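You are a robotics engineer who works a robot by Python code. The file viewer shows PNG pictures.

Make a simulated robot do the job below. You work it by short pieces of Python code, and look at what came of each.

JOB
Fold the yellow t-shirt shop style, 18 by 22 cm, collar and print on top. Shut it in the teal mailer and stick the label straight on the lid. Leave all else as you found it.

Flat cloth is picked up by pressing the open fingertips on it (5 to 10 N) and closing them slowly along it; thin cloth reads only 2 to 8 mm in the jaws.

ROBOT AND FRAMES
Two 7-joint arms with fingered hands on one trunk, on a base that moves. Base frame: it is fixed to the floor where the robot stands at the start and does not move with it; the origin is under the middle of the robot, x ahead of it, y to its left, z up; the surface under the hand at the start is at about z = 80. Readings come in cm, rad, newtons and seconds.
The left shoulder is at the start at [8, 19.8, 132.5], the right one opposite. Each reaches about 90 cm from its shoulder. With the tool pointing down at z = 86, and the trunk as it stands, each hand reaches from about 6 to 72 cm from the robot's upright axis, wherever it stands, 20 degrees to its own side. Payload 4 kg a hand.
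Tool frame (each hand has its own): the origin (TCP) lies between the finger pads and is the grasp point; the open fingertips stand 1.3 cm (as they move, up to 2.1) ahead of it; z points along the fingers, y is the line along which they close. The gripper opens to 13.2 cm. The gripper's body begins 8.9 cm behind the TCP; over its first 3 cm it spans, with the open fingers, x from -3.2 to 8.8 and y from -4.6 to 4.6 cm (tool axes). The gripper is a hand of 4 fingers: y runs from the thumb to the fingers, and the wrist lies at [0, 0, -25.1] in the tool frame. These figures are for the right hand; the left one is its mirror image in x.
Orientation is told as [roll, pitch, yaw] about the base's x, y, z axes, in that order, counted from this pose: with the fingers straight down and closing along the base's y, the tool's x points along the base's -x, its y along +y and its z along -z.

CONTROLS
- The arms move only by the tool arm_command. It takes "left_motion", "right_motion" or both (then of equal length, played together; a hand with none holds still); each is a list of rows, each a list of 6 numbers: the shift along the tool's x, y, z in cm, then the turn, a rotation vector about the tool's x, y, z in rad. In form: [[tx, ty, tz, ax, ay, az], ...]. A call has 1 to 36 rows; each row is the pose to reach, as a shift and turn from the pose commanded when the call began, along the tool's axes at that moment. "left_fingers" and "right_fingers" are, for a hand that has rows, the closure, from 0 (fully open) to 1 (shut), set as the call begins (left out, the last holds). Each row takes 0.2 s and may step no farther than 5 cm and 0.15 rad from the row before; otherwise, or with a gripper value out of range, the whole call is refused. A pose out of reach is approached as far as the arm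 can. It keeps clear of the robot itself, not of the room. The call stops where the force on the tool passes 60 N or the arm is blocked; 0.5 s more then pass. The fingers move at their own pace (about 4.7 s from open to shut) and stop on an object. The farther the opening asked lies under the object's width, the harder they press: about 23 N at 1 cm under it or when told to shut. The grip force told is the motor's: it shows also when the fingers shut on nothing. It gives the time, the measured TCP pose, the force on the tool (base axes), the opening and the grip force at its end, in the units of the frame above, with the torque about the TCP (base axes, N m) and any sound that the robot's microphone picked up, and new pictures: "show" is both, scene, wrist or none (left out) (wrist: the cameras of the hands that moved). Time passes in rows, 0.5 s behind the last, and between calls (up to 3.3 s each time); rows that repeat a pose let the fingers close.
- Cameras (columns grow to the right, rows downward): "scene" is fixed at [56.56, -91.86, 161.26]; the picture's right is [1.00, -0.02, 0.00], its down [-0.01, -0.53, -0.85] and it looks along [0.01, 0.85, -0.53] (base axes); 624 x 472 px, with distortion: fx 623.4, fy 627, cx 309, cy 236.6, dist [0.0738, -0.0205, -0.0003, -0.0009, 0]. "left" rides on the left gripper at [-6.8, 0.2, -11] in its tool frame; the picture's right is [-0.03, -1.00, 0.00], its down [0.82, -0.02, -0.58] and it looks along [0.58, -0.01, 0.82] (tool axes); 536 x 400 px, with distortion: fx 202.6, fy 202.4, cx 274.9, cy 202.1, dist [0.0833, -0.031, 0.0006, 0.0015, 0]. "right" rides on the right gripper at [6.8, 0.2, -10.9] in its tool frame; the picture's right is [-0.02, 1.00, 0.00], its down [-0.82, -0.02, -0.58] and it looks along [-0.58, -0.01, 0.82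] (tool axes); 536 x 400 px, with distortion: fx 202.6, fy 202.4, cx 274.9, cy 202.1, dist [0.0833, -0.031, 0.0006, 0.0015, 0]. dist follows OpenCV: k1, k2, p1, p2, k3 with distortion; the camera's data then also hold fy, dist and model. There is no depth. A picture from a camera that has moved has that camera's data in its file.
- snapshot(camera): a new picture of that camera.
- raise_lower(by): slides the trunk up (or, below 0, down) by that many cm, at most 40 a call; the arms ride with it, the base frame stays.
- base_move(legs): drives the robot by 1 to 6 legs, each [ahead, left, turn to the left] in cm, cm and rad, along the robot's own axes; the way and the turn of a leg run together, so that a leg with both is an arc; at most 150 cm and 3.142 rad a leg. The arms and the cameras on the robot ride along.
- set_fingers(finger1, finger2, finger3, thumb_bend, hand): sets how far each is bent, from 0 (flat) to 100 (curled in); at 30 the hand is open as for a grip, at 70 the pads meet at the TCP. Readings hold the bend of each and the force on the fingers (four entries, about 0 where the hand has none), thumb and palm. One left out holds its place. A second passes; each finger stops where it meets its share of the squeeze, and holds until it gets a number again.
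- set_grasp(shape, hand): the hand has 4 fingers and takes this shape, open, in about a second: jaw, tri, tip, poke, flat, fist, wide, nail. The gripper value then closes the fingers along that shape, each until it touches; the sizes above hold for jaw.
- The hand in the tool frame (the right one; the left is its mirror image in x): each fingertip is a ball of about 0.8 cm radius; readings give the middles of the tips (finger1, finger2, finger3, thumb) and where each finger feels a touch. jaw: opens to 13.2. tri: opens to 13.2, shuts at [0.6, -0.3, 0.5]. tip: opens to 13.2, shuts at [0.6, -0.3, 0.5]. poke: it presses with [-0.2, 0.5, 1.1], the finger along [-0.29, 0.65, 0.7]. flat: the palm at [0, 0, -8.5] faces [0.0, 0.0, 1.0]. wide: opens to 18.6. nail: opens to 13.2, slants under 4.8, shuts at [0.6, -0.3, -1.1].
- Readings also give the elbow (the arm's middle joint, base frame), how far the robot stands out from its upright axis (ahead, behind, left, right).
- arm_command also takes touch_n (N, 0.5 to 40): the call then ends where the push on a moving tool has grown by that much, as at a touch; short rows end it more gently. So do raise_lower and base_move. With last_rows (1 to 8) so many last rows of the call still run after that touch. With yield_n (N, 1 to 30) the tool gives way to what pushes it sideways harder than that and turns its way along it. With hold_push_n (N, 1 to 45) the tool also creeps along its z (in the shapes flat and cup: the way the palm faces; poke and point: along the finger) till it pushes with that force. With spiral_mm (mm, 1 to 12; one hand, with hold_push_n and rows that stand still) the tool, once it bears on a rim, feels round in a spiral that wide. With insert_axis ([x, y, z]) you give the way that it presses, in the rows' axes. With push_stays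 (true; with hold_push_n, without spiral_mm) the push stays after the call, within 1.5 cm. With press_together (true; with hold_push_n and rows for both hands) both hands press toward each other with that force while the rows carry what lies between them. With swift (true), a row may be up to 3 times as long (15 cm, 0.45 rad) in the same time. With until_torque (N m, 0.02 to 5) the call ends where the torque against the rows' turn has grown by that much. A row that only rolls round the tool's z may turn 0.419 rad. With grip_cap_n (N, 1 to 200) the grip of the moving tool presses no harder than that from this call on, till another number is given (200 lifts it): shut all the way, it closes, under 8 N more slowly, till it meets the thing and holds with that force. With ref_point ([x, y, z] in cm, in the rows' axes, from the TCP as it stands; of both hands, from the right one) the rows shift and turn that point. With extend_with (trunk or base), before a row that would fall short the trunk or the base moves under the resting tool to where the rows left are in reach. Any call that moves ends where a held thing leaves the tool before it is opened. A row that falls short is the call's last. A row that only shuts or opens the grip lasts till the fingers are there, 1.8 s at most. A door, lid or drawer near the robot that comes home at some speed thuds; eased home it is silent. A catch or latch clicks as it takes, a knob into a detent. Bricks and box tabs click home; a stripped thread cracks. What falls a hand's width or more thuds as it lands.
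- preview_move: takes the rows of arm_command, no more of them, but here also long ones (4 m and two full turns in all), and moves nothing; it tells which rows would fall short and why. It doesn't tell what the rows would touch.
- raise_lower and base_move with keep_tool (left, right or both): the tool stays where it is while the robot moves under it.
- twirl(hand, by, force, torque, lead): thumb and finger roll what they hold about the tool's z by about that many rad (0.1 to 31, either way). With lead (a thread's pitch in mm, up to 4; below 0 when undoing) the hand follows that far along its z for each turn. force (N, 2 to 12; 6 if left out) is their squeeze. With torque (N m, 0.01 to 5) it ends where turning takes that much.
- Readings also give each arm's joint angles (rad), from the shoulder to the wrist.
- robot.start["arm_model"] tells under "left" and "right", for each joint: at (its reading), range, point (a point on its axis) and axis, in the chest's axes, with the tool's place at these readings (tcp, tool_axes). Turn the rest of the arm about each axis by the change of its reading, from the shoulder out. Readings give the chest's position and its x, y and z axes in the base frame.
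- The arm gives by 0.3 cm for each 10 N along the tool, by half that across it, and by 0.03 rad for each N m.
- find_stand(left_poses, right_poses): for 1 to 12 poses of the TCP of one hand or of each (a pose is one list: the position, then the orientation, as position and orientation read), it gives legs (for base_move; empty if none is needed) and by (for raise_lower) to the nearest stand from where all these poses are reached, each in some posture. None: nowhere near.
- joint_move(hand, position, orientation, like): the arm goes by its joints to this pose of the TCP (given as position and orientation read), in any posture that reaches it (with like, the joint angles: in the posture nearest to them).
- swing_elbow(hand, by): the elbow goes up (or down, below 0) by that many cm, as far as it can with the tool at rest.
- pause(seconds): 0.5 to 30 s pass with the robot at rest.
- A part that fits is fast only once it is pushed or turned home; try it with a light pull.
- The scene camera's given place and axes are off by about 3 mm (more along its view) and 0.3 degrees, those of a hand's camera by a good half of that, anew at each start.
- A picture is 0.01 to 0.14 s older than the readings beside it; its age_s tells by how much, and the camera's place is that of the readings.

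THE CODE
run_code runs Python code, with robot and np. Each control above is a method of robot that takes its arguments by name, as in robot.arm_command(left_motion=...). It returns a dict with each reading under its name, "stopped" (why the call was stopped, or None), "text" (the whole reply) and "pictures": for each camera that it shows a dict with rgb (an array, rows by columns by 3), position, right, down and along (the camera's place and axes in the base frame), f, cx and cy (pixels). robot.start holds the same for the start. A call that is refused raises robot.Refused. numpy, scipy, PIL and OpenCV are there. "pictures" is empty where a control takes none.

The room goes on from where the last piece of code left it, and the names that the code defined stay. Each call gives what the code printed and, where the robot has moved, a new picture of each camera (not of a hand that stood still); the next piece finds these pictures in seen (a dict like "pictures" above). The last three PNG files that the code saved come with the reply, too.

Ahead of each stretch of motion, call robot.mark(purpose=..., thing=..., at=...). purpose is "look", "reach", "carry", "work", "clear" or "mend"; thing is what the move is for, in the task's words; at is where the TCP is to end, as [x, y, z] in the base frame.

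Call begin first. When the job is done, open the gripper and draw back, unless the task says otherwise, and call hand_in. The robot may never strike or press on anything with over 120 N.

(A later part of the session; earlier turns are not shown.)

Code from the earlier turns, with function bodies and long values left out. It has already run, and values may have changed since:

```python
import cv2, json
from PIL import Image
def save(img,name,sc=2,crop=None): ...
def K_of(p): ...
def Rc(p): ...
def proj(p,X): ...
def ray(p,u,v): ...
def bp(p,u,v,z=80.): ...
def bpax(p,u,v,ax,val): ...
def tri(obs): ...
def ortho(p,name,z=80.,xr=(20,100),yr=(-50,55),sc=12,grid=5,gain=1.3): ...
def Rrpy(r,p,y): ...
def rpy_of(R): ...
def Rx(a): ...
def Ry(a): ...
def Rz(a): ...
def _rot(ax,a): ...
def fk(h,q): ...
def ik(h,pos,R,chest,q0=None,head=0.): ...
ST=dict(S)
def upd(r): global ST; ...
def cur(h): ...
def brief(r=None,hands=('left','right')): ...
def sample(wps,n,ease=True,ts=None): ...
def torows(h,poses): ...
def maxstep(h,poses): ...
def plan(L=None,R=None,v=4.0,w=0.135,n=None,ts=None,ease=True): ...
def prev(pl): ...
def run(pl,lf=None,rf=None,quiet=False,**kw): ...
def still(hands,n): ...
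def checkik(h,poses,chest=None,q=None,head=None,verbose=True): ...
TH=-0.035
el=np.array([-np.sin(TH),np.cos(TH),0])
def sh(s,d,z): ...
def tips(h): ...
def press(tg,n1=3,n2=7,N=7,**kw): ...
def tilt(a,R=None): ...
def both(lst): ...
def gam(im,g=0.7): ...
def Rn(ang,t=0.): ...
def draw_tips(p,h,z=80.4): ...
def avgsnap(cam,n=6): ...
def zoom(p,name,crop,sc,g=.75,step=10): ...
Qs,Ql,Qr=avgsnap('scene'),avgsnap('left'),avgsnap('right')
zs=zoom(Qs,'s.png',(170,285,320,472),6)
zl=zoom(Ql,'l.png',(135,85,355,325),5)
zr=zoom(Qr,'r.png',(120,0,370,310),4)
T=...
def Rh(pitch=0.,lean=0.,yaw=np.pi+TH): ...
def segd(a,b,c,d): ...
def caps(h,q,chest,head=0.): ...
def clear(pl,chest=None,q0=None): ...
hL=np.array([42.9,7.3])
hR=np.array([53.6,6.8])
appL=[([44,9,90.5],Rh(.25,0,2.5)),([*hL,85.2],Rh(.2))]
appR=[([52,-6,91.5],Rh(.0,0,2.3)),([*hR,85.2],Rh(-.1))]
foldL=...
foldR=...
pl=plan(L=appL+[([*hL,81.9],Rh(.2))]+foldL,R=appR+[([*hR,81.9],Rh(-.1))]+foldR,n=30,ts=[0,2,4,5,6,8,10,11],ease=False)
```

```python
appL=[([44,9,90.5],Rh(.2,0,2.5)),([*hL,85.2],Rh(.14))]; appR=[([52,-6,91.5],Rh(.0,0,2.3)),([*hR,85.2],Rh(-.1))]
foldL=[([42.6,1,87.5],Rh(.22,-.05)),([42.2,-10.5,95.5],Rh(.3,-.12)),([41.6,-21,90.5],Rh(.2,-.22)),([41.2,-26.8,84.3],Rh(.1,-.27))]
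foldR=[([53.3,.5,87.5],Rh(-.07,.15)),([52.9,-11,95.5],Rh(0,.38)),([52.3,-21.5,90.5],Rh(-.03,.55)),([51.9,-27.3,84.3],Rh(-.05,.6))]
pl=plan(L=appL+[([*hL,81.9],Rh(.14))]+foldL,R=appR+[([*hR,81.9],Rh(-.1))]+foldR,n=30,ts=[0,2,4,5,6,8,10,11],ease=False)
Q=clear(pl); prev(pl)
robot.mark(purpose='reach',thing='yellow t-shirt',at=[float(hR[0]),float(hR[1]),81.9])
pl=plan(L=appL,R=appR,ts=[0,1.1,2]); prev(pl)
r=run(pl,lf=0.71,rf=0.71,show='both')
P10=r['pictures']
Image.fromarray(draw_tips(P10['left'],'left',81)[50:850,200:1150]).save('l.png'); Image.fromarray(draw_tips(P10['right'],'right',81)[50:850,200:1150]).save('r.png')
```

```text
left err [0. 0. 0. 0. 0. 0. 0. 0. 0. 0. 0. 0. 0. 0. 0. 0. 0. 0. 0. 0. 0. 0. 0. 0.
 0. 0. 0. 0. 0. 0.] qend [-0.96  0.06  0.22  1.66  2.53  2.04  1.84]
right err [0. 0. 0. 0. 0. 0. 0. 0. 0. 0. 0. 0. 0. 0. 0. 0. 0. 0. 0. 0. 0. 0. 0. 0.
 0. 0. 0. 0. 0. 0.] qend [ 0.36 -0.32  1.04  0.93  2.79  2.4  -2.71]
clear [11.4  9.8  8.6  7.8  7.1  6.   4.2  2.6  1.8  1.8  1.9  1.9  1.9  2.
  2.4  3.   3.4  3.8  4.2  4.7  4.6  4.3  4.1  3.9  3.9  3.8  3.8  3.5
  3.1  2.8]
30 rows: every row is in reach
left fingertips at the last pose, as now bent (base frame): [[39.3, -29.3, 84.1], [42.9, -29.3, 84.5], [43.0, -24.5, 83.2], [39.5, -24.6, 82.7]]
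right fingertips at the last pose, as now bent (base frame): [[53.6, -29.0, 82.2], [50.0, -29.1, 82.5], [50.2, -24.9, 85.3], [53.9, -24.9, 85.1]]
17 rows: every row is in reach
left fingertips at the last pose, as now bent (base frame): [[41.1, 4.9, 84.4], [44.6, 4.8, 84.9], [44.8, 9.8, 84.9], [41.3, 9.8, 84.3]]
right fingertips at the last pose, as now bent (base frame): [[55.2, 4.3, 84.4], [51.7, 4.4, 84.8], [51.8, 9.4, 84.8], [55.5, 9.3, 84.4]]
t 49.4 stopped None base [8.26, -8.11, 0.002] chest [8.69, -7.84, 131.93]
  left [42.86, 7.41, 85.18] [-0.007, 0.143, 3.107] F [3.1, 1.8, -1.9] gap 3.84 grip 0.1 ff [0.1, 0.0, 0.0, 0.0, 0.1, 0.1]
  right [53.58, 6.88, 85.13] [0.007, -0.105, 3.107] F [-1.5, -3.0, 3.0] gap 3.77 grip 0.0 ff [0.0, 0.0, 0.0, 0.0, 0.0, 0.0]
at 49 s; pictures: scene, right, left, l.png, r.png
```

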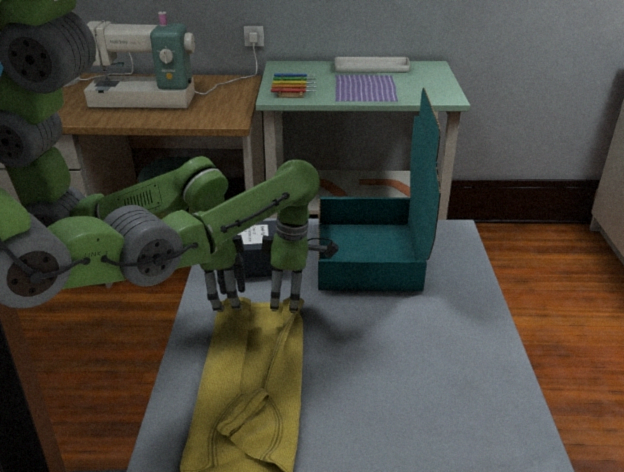

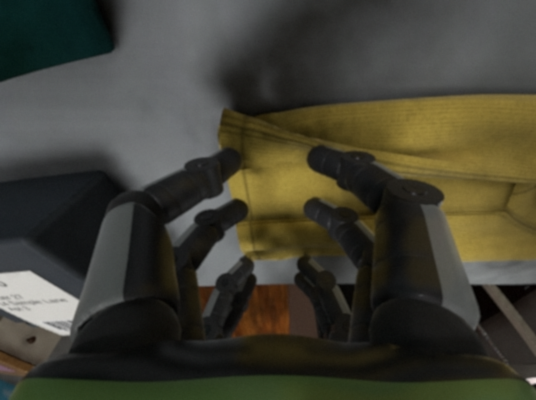

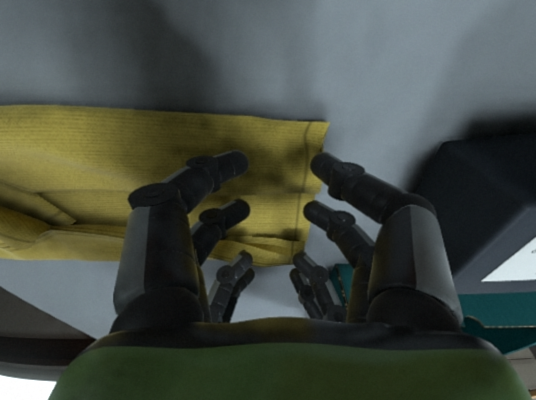

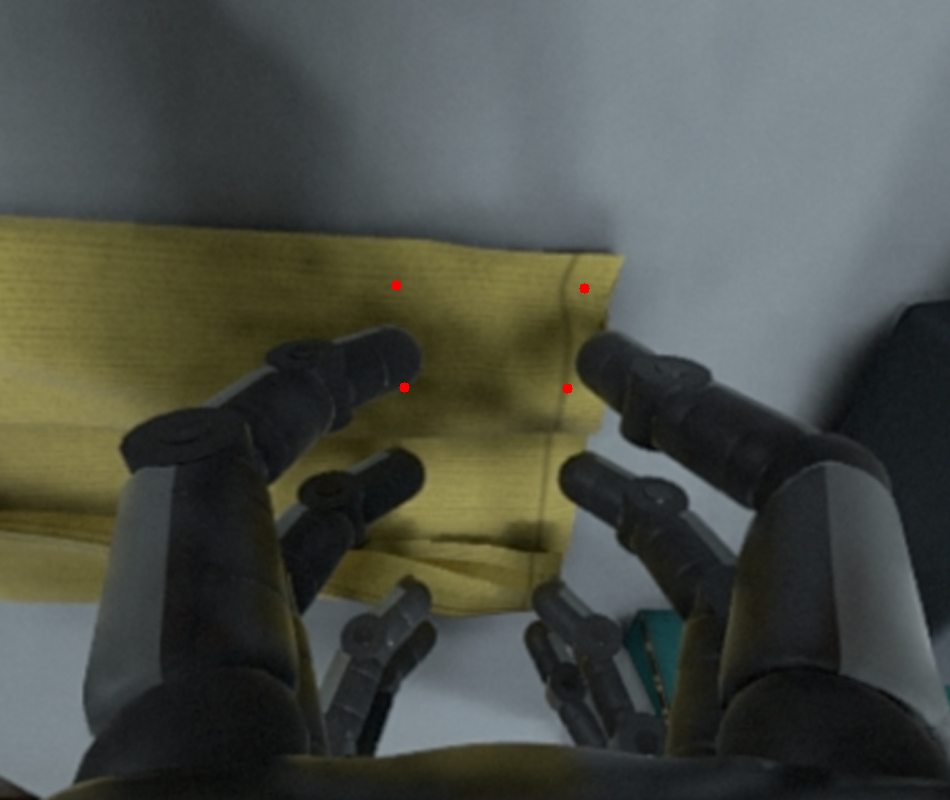

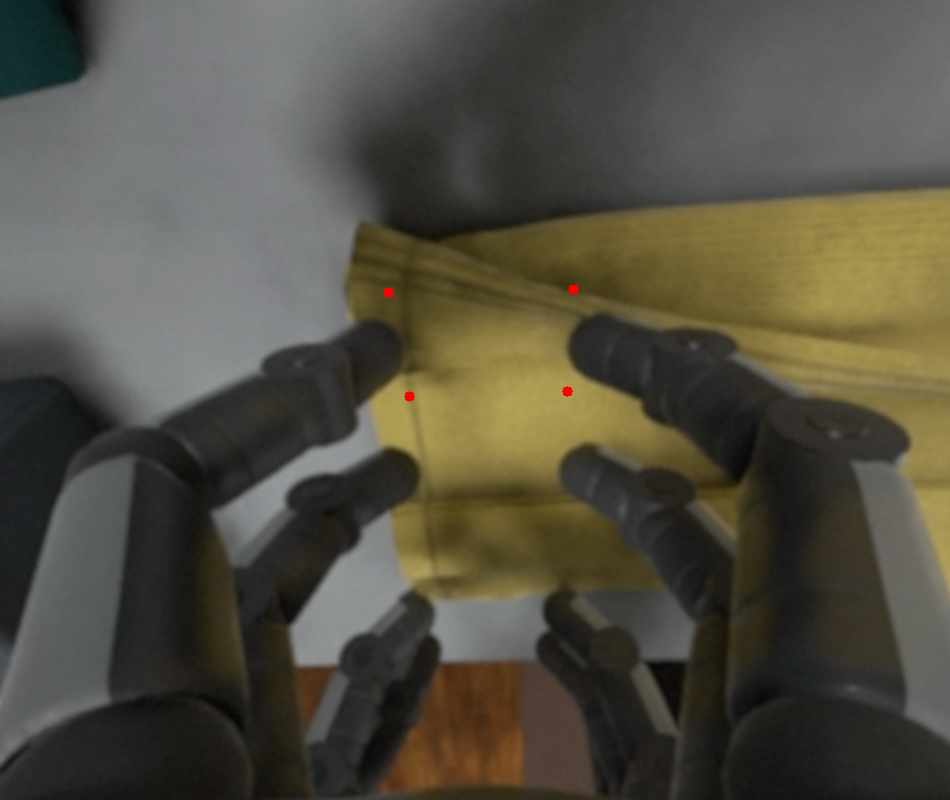

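```python
hL=np.array([43.1,7.35]); hR=np.array([53.6,6.8])
r=press({'left':([*hL,81.95],Rh(.14)),'right':([*hR,81.95],Rh(-.1))},n1=5,n2=3,N=8)
print(r.get('left_mean force'),r.get('right_mean force'))
```

```text
t 51.5 stopped None base [8.26, -8.11, 0.002] chest [8.59, -7.9, 131.93]
  left [43.27, 7.3, 81.88] [-0.009, 0.141, 3.105] F [2.8, 0.9, 7.6] gap 3.09 grip 0.8 ff [0.0, 0.0, 0.0, 0.0, 0.0, 0.0]
  right [53.7, 6.77, 82.57] [-0.003, -0.096, 3.107] F [-1.5, -1.7, 3.6] gap 3.77 grip 0.1 ff [0.0, 0.0, 0.1, 0.0, 0.0, 0.1]
[2.38, 1.29, 11.71] [-1.68, -1.82, 3.79]
at 52 s; pictures: scene, right, left
```

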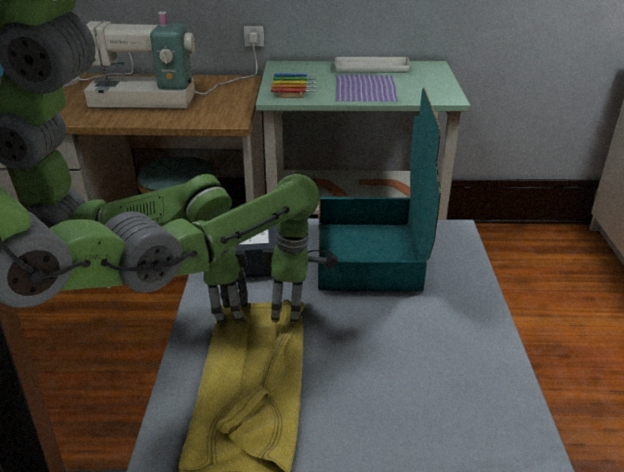

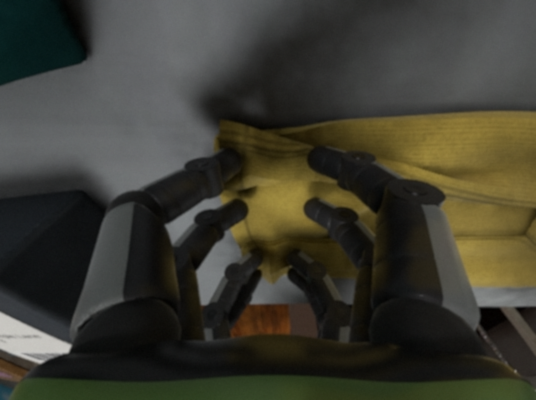

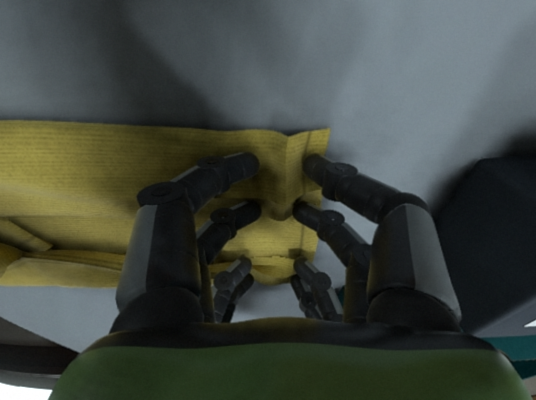

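```python
r=press({'right':([*hR,82.0],Rh(-.1))},n1=2,n2=3,N=11)
if r['right_force'][2]<7.5: r=run(still(['right'],3),hold_push_n=11)
robot.mark(purpose='work',thing='yellow t-shirt',at=[float(hR[0]),float(hR[1]-1.3),82.])
pl={}
for h,d in (('left',1.1),('right',1.4)):
    p,R=cur(h); pl[h]=[(p-el*d*min(1,(i+1)/6),R) for i in range(8)]
r=run(pl,lf=1,rf=1,hold_push_n=9,show='both')
P11=r['pictures']
save(gam(P11['right']['rgb']),'r.png',4,(130,70,430,320)); save(gam(P11['left']['rgb']),'l.png',4,(130,70,430,320))
print(r['left_fingertips'],r['right_fingertips'])
```

```text
t 53.0 stopped None base [8.26, -8.11, 0.002] chest [8.53, -7.92, 131.94]
  right [53.64, 6.85, 82.05] [0.004, -0.094, 3.103] F [-0.6, -1.4, 11.6] gap 3.71 grip 0.1 ff [0.0, 0.0, 0.0, 0.0, 0.1, 0.0]
t 55.1 stopped None base [8.26, -8.11, 0.002] chest [8.56, -7.85, 131.93]
  left [43.22, 6.31, 81.67] [-0.011, 0.143, 3.105] F [2.7, 3.8, 8.2] gap 1.77 grip 23.2 ff [0.0, 0.0, 0.0, 0.0, 0.0, 0.0]
  right [53.59, 5.54, 82.11] [0.004, -0.096, 3.105] F [-2.2, 0.1, 8.3] gap 0.0 grip 23.0 ff [0.0, 0.1, 0.0, 0.0, 0.0, 0.0]
[[-1.75, 0.64, 0.08], [1.83, 0.83, 0.05], [1.81, -0.82, 0.13], [-1.8, -1.03, 0.21]] [[1.82, 0.95, 0.45], [-1.81, 0.37, 0.58], [-1.82, -0.61, 0.63], [1.9, -0.89, 0.54]]
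at 55 s; pictures: scene, right, left, r.png, l.png
```

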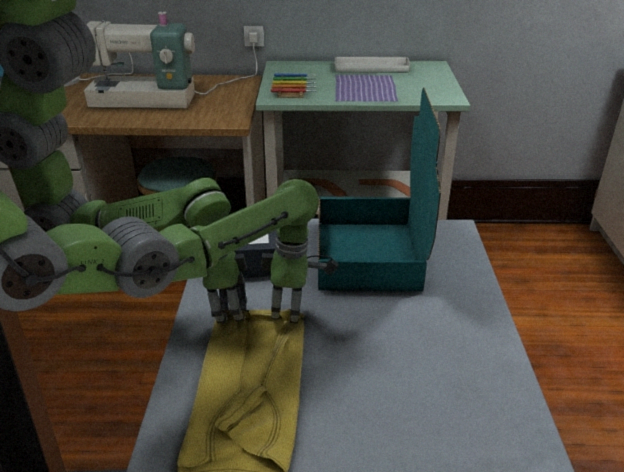

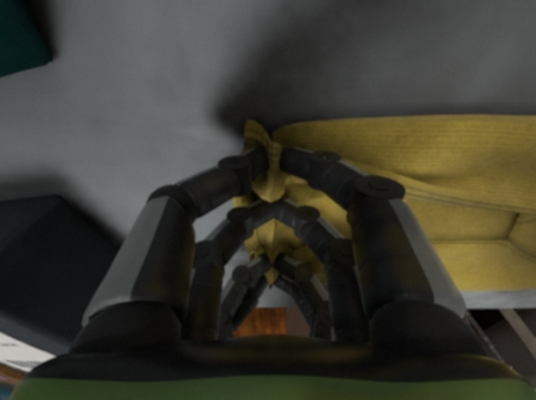

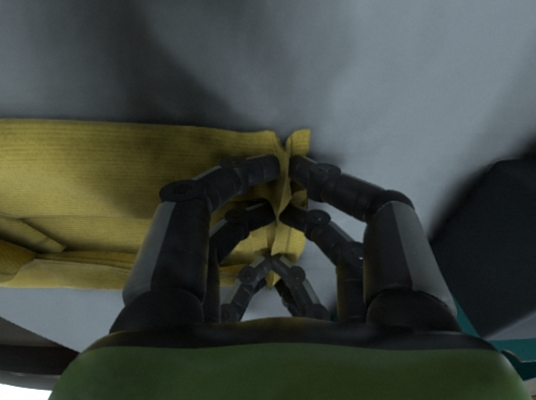

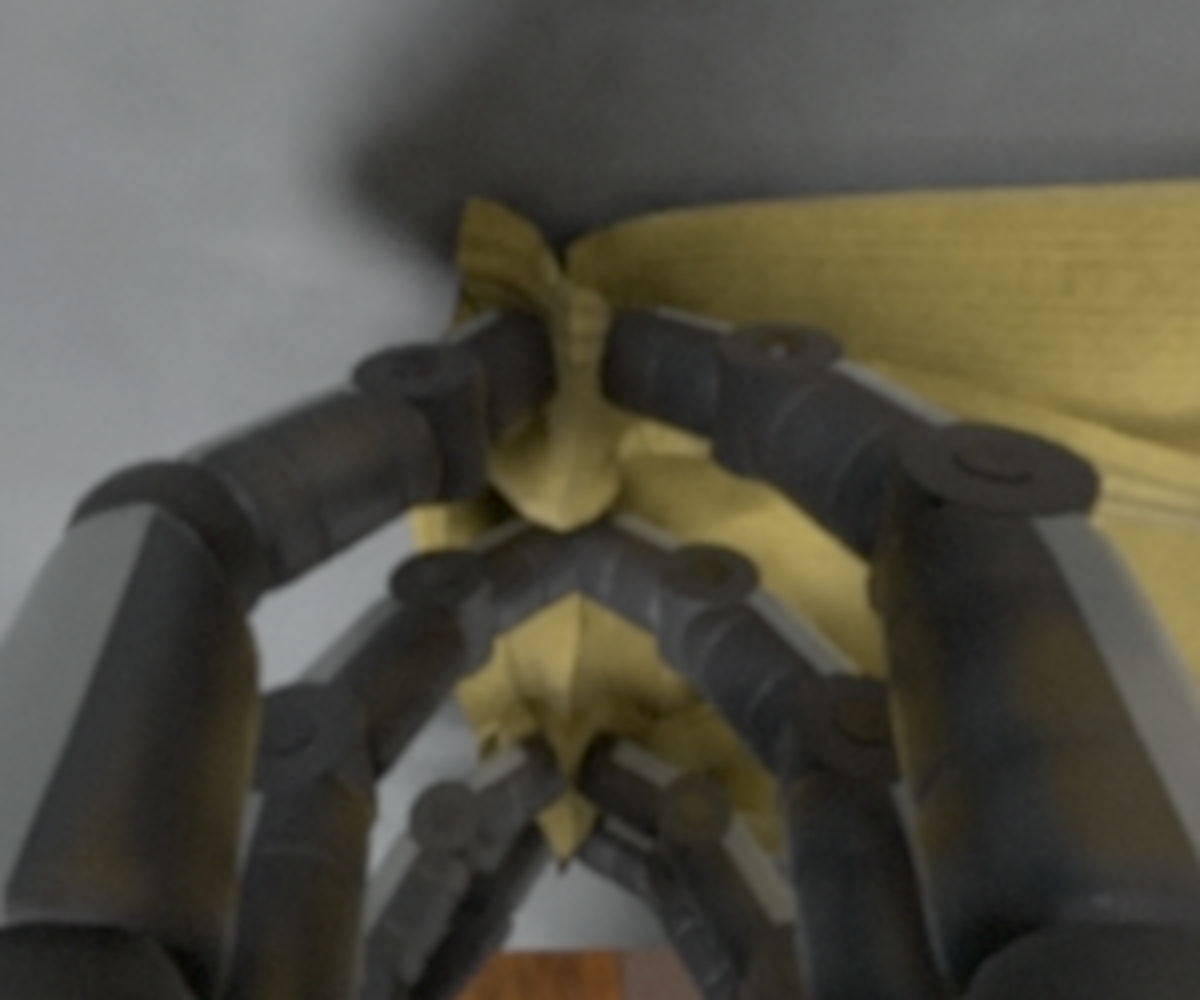

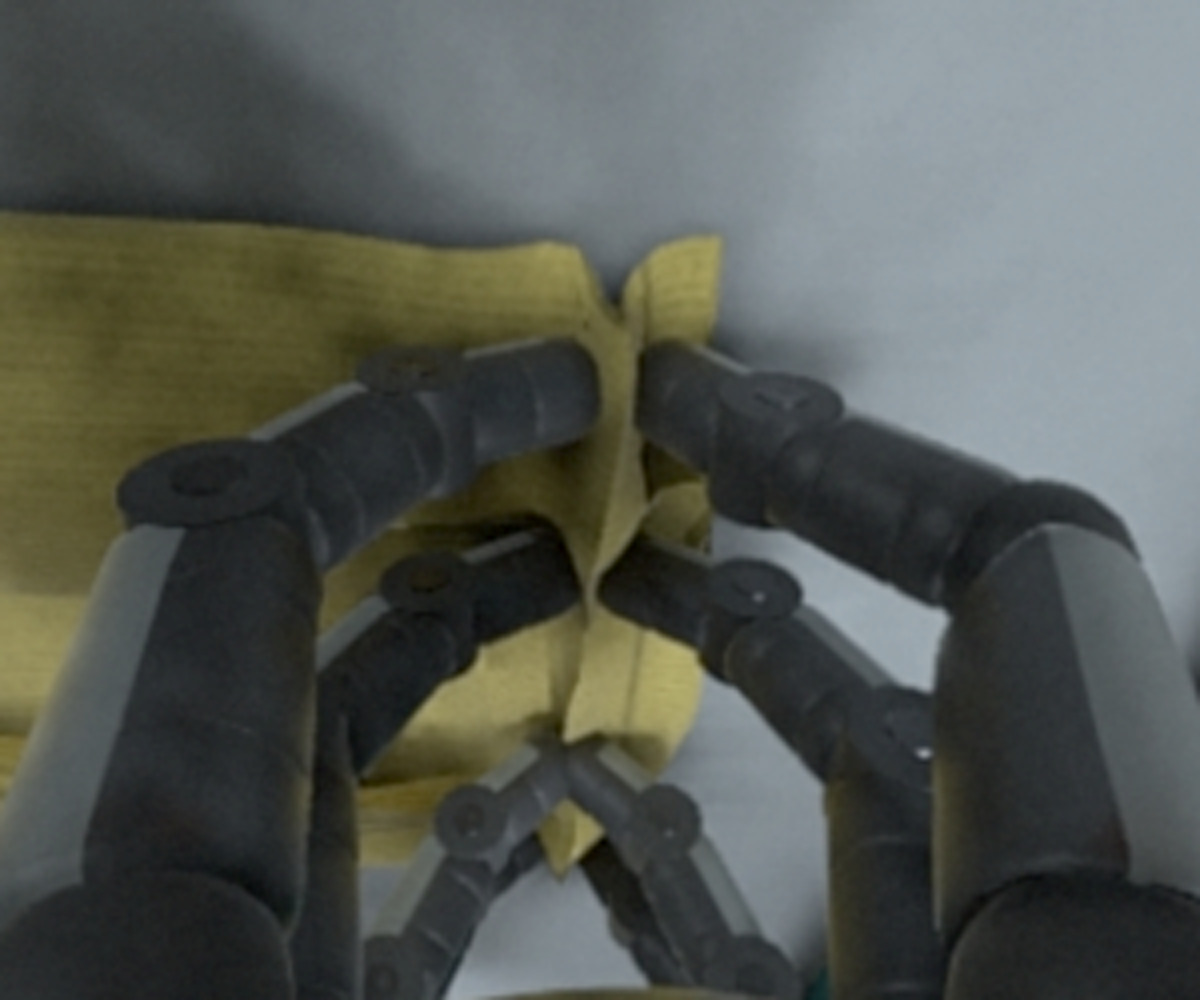

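```python
robot.mark(purpose='work',thing='yellow t-shirt',at=[52.9,-11.,95.5])
pl=plan(L=[([42.9,1,87.2],Rh(.2,-.05)),([42.4,-10.3,95.5],Rh(.28,-.12))],R=[([53.3,.3,87.4],Rh(-.07,.15)),([52.9,-10.8,95.5],Rh(0,.38))],n=12)
prev(pl)
r=run(pl,show='both')
P12=r['pictures']
save(gam(P12['scene']['rgb']),'s.png',3.5,(130,220,380,472)); save(gam(P12['left']['rgb']),'l.png',2.5); save(gam(P12['right']['rgb']),'r.png',2.5)
```

```text
12 rows: every row is in reach
left fingertips at the last pose, as now bent (base frame): [[40.6, -11.0, 94.6], [44.1, -11.2, 95.6], [44.1, -9.6, 95.4], [40.7, -9.3, 94.3]]
right fingertips at the last pose, as now bent (base frame): [[54.7, -11.7, 94.4], [51.1, -11.0, 94.6], [51.1, -10.1, 94.9], [54.9, -10.0, 95.1]]
t 58.2 stopped None base [8.26, -8.11, 0.002] chest [8.64, -8.01, 132.27]
  left [42.36, -10.42, 95.18] [0.12, 0.276, 3.134] F [5.3, 2.5, -2.1] gap 1.26 grip 23.1 ff [0.1, 0.0, 0.0, 0.0, 0.0, 0.1]
  right [52.89, -11.02, 95.21] [-0.381, -0.019, 3.112] F [-0.9, -0.4, 3.5] gap 0.0 grip 23.2 ff [0.0, 0.0, 0.1, 0.0, 0.1, 0.1]
at 58 s; pictures: scene, right, left, s.png, l.png, r.png
```

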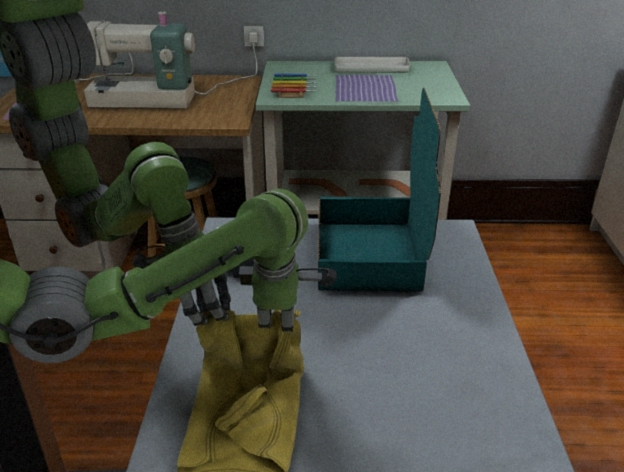

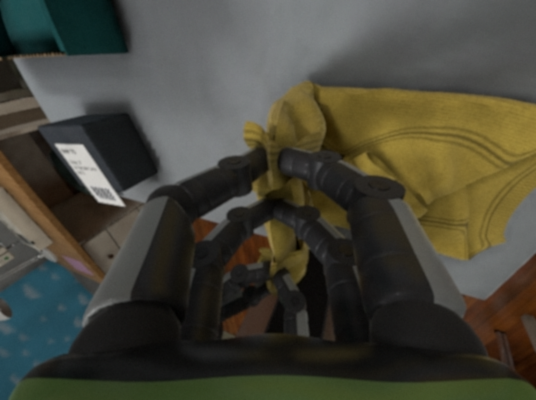

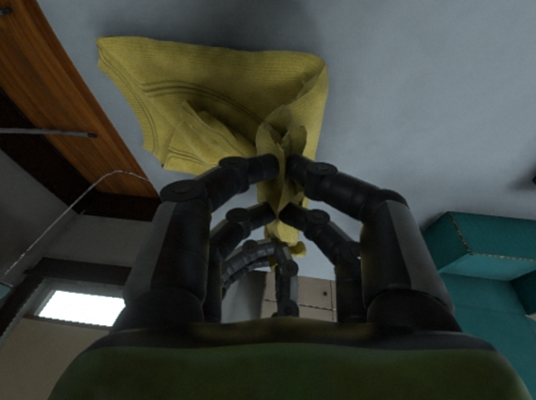

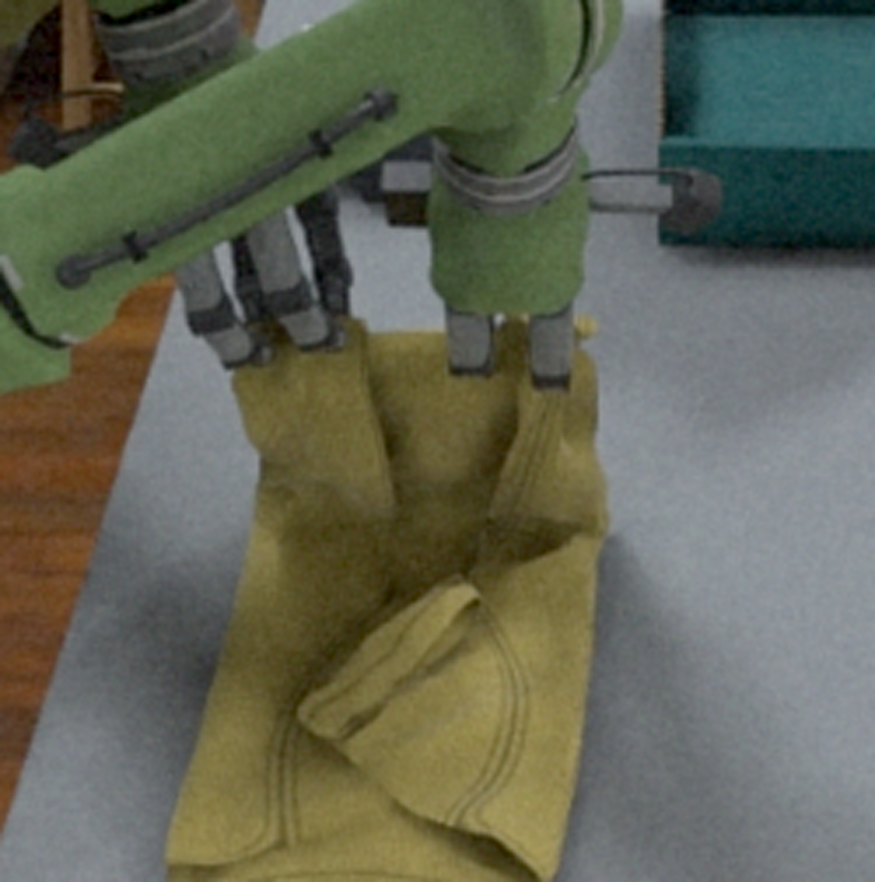

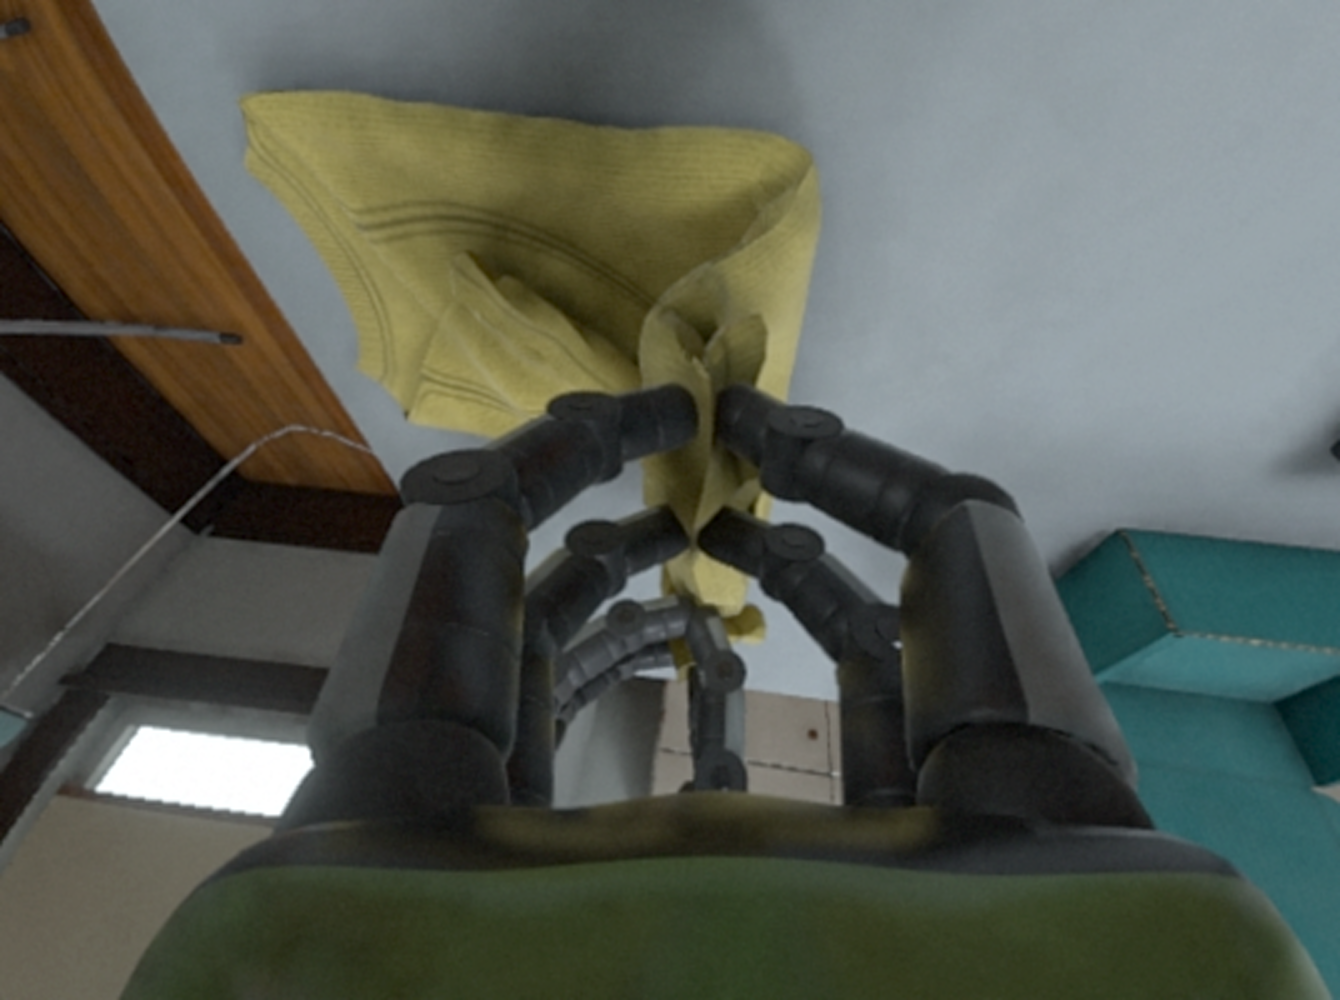

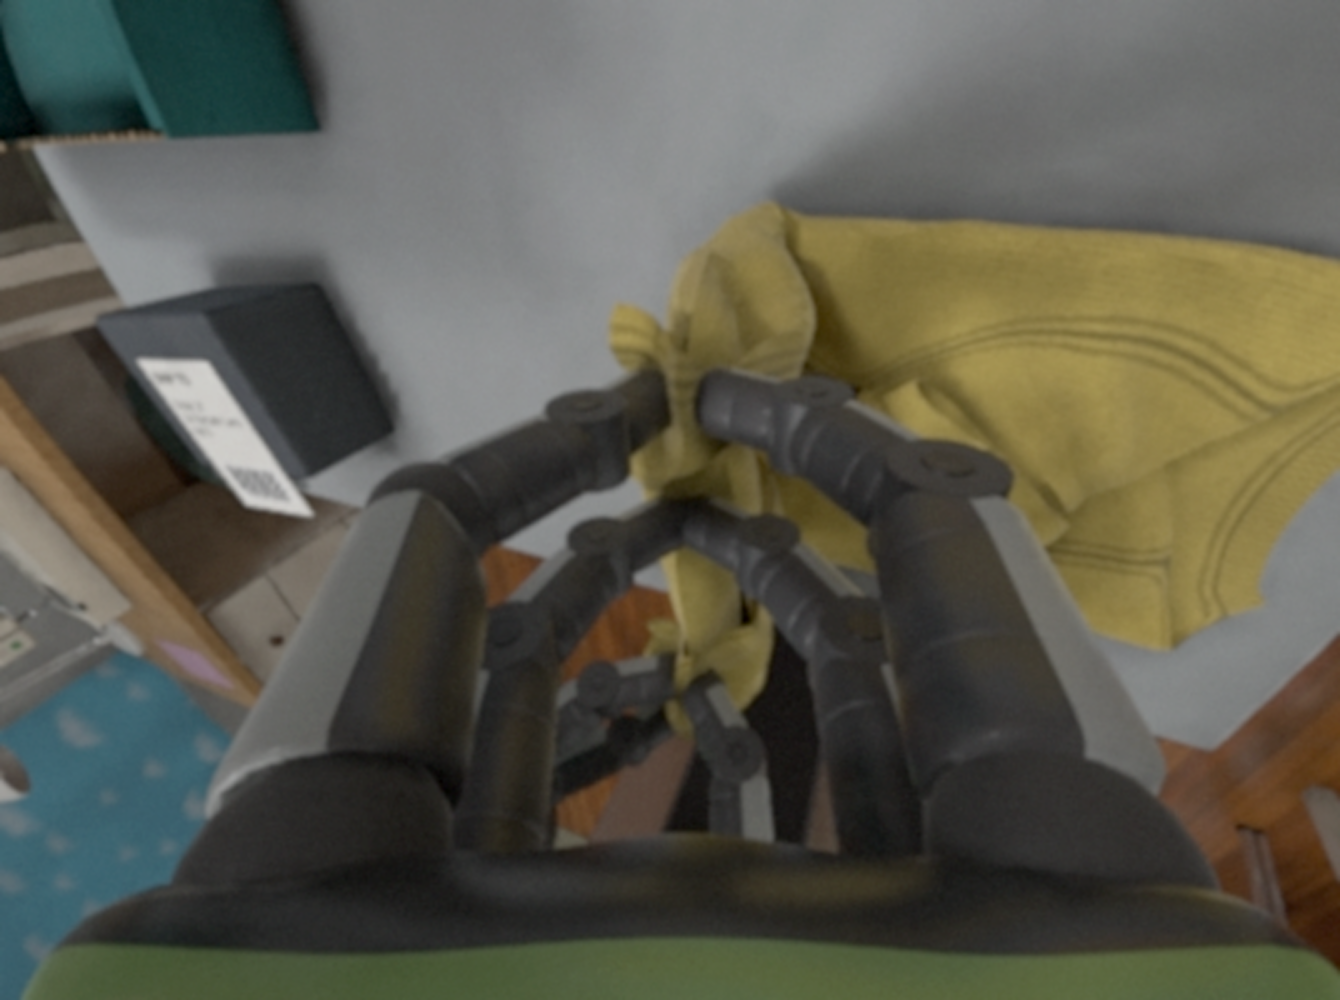

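```python
robot.mark(purpose='work',thing='yellow t-shirt',at=[52.0,-25.3,84.8])
pl=plan(L=[([41.9,-19,91.3],Rh(.2,-.2)),([41.5,-25.0,84.8],Rh(.1,-.25))],R=[([52.4,-19.3,91.3],Rh(-.03,.52)),([52.0,-25.3,84.8],Rh(-.05,.6))],n=12)
prev(pl)
r=run(pl,show='both')
P13=r['pictures']
ortho(P13['scene'],'o0.png',z=81.8,xr=(30,65),yr=(-35,0),sc=24,grid=2.5)
ortho(P13['left'],'o1.png',z=81.5,xr=(30,65),yr=(-37,-2),sc=24,grid=2.5)
ortho(P13['right'],'o2.png',z=81.5,xr=(30,65),yr=(-37,-2),sc=24,grid=2.5)
```

```text
12 rows: every row is in reach
left fingertips at the last pose, as now bent (base frame): [[39.8, -25.7, 84.5], [43.4, -25.8, 84.9], [43.4, -24.2, 84.6], [39.9, -24.0, 84.0]]
right fingertips at the last pose, as now bent (base frame): [[53.8, -25.7, 83.9], [50.2, -25.2, 84.3], [50.2, -24.4, 84.8], [54.0, -24.2, 84.8]]
t 61.8 stopped None base [8.26, -8.11, 0.002] chest [8.69, -8.11, 132.26]
  left [41.59, -24.94, 84.71] [0.25, 0.106, 3.138] F [3.6, 0.4, -1.7] gap 1.26 grip 23.1 ff [0.0, 0.1, 0.1, 0.0, 0.0, 0.0]
  right [52.04, -25.33, 84.79] [-0.597, -0.061, 3.14] F [-1.5, -1.4, 3.9] gap 0.0 grip 23.0 ff [0.1, 0.0, 0.1, 0.0, 0.0, 0.0]
at 62 s; pictures: scene, right, left, o0.png, o1.png, o2.png
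```

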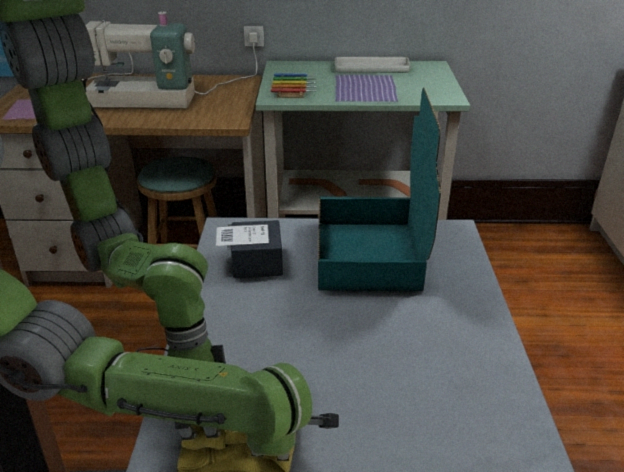

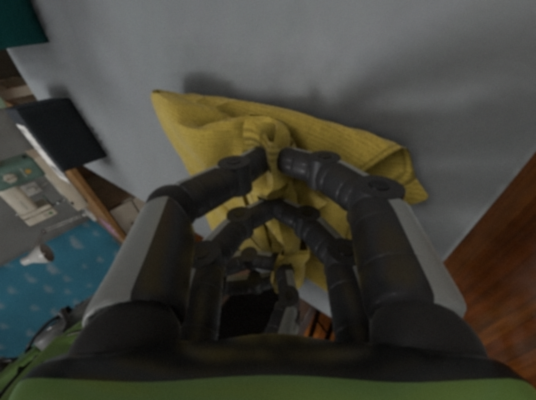

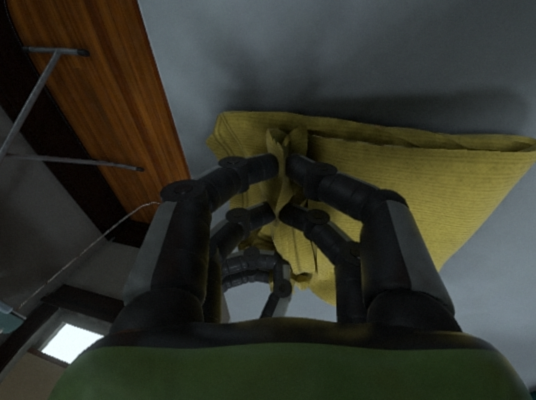

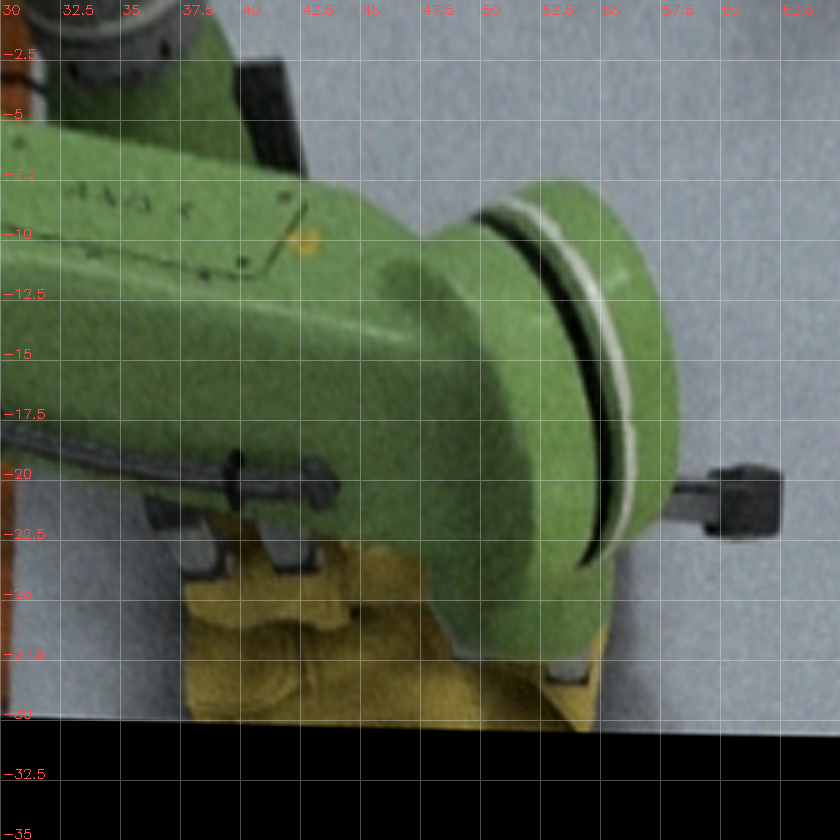

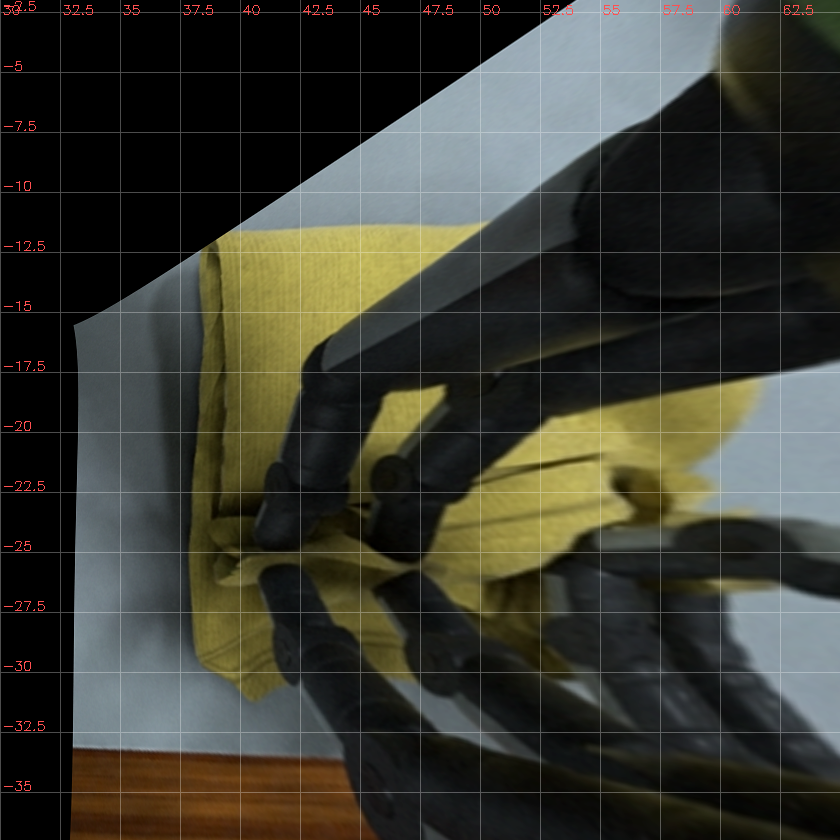

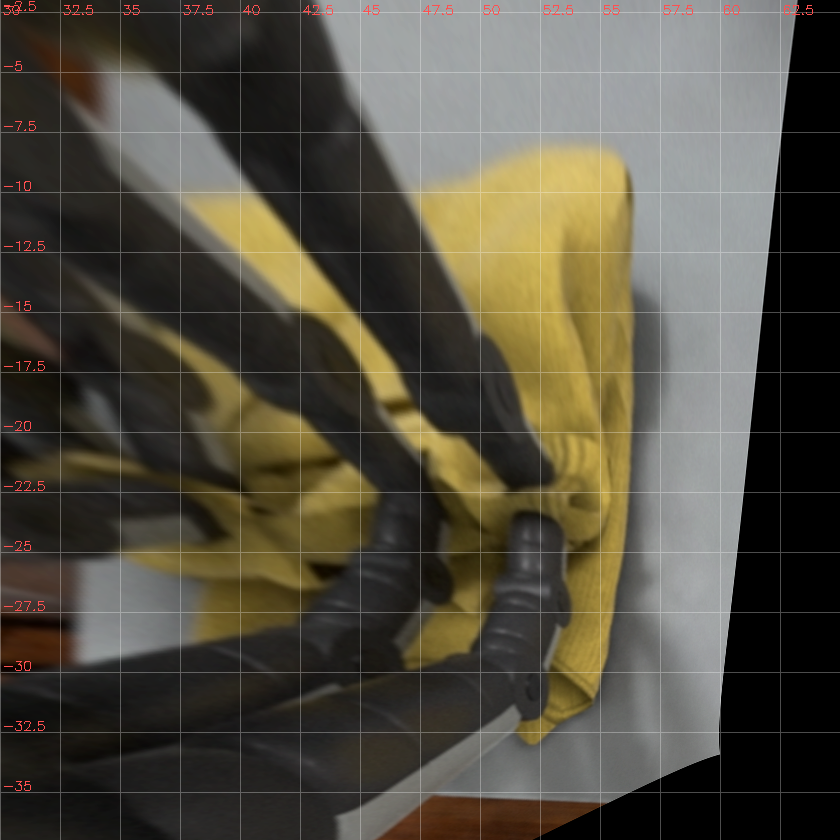

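```python
Ql,Qr=P13['left'],P13['right']
print(Ql['position'],Qr['position'])
zl=zoom(Ql,'l.png',(190,90,536,330),3.5,.6); zr=zoom(Qr,'r.png',(135,70,445,320),4,.6)
ol=lambda x,y,z=81.5:np.array([x,y,z])
for x,yl,yr in ((40,-11.6,-10.1),(47.5,-11.3,-9.8),(50,-11.2,-9.0)):
    for z in (81,82,83,84):
        a=Ql['position']+(ol(x,yl)-Ql['position'])*(Ql['position'][2]-z)/(Ql['position'][2]-81.5)
        b=Qr['position']+(ol(x,yr)-Qr['position'])*(Qr['position'][2]-z)/(Qr['position'][2]-81.5)
        print(x,z,a,b)
```

```text
[ 33.69 -22.36  94.51] [ 59.45 -31.68  93.35]
40 81 [ 40.24 -11.19  81.  ] [39.18 -9.19 81.  ]
40 82 [ 39.76 -12.01  82.  ] [ 40.82 -11.01  82.  ]
40 83 [ 39.27 -12.84  83.  ] [ 42.46 -12.83  83.  ]
40 84 [ 38.79 -13.67  84.  ] [ 44.1  -14.65  84.  ]
47.5 81 [ 48.03 -10.87  81.  ] [47.   -8.88 81.  ]
47.5 82 [ 46.97 -11.73  82.  ] [ 48.   -10.72  82.  ]
47.5 83 [ 45.91 -12.58  83.  ] [ 49.01 -12.57  83.  ]
47.5 84 [ 44.85 -13.43  84.  ] [ 50.02 -14.42  84.  ]
50 81 [ 50.63 -10.77  81.  ] [49.6  -8.04 81.  ]
50 82 [ 49.37 -11.63  82.  ] [50.4  -9.96 82.  ]
50 83 [ 48.12 -12.49  83.  ] [ 51.2  -11.87  83.  ]
50 84 [ 46.87 -13.34  84.  ] [ 51.99 -13.78  84.  ]
at 62 s; pictures: l.png, r.png
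```

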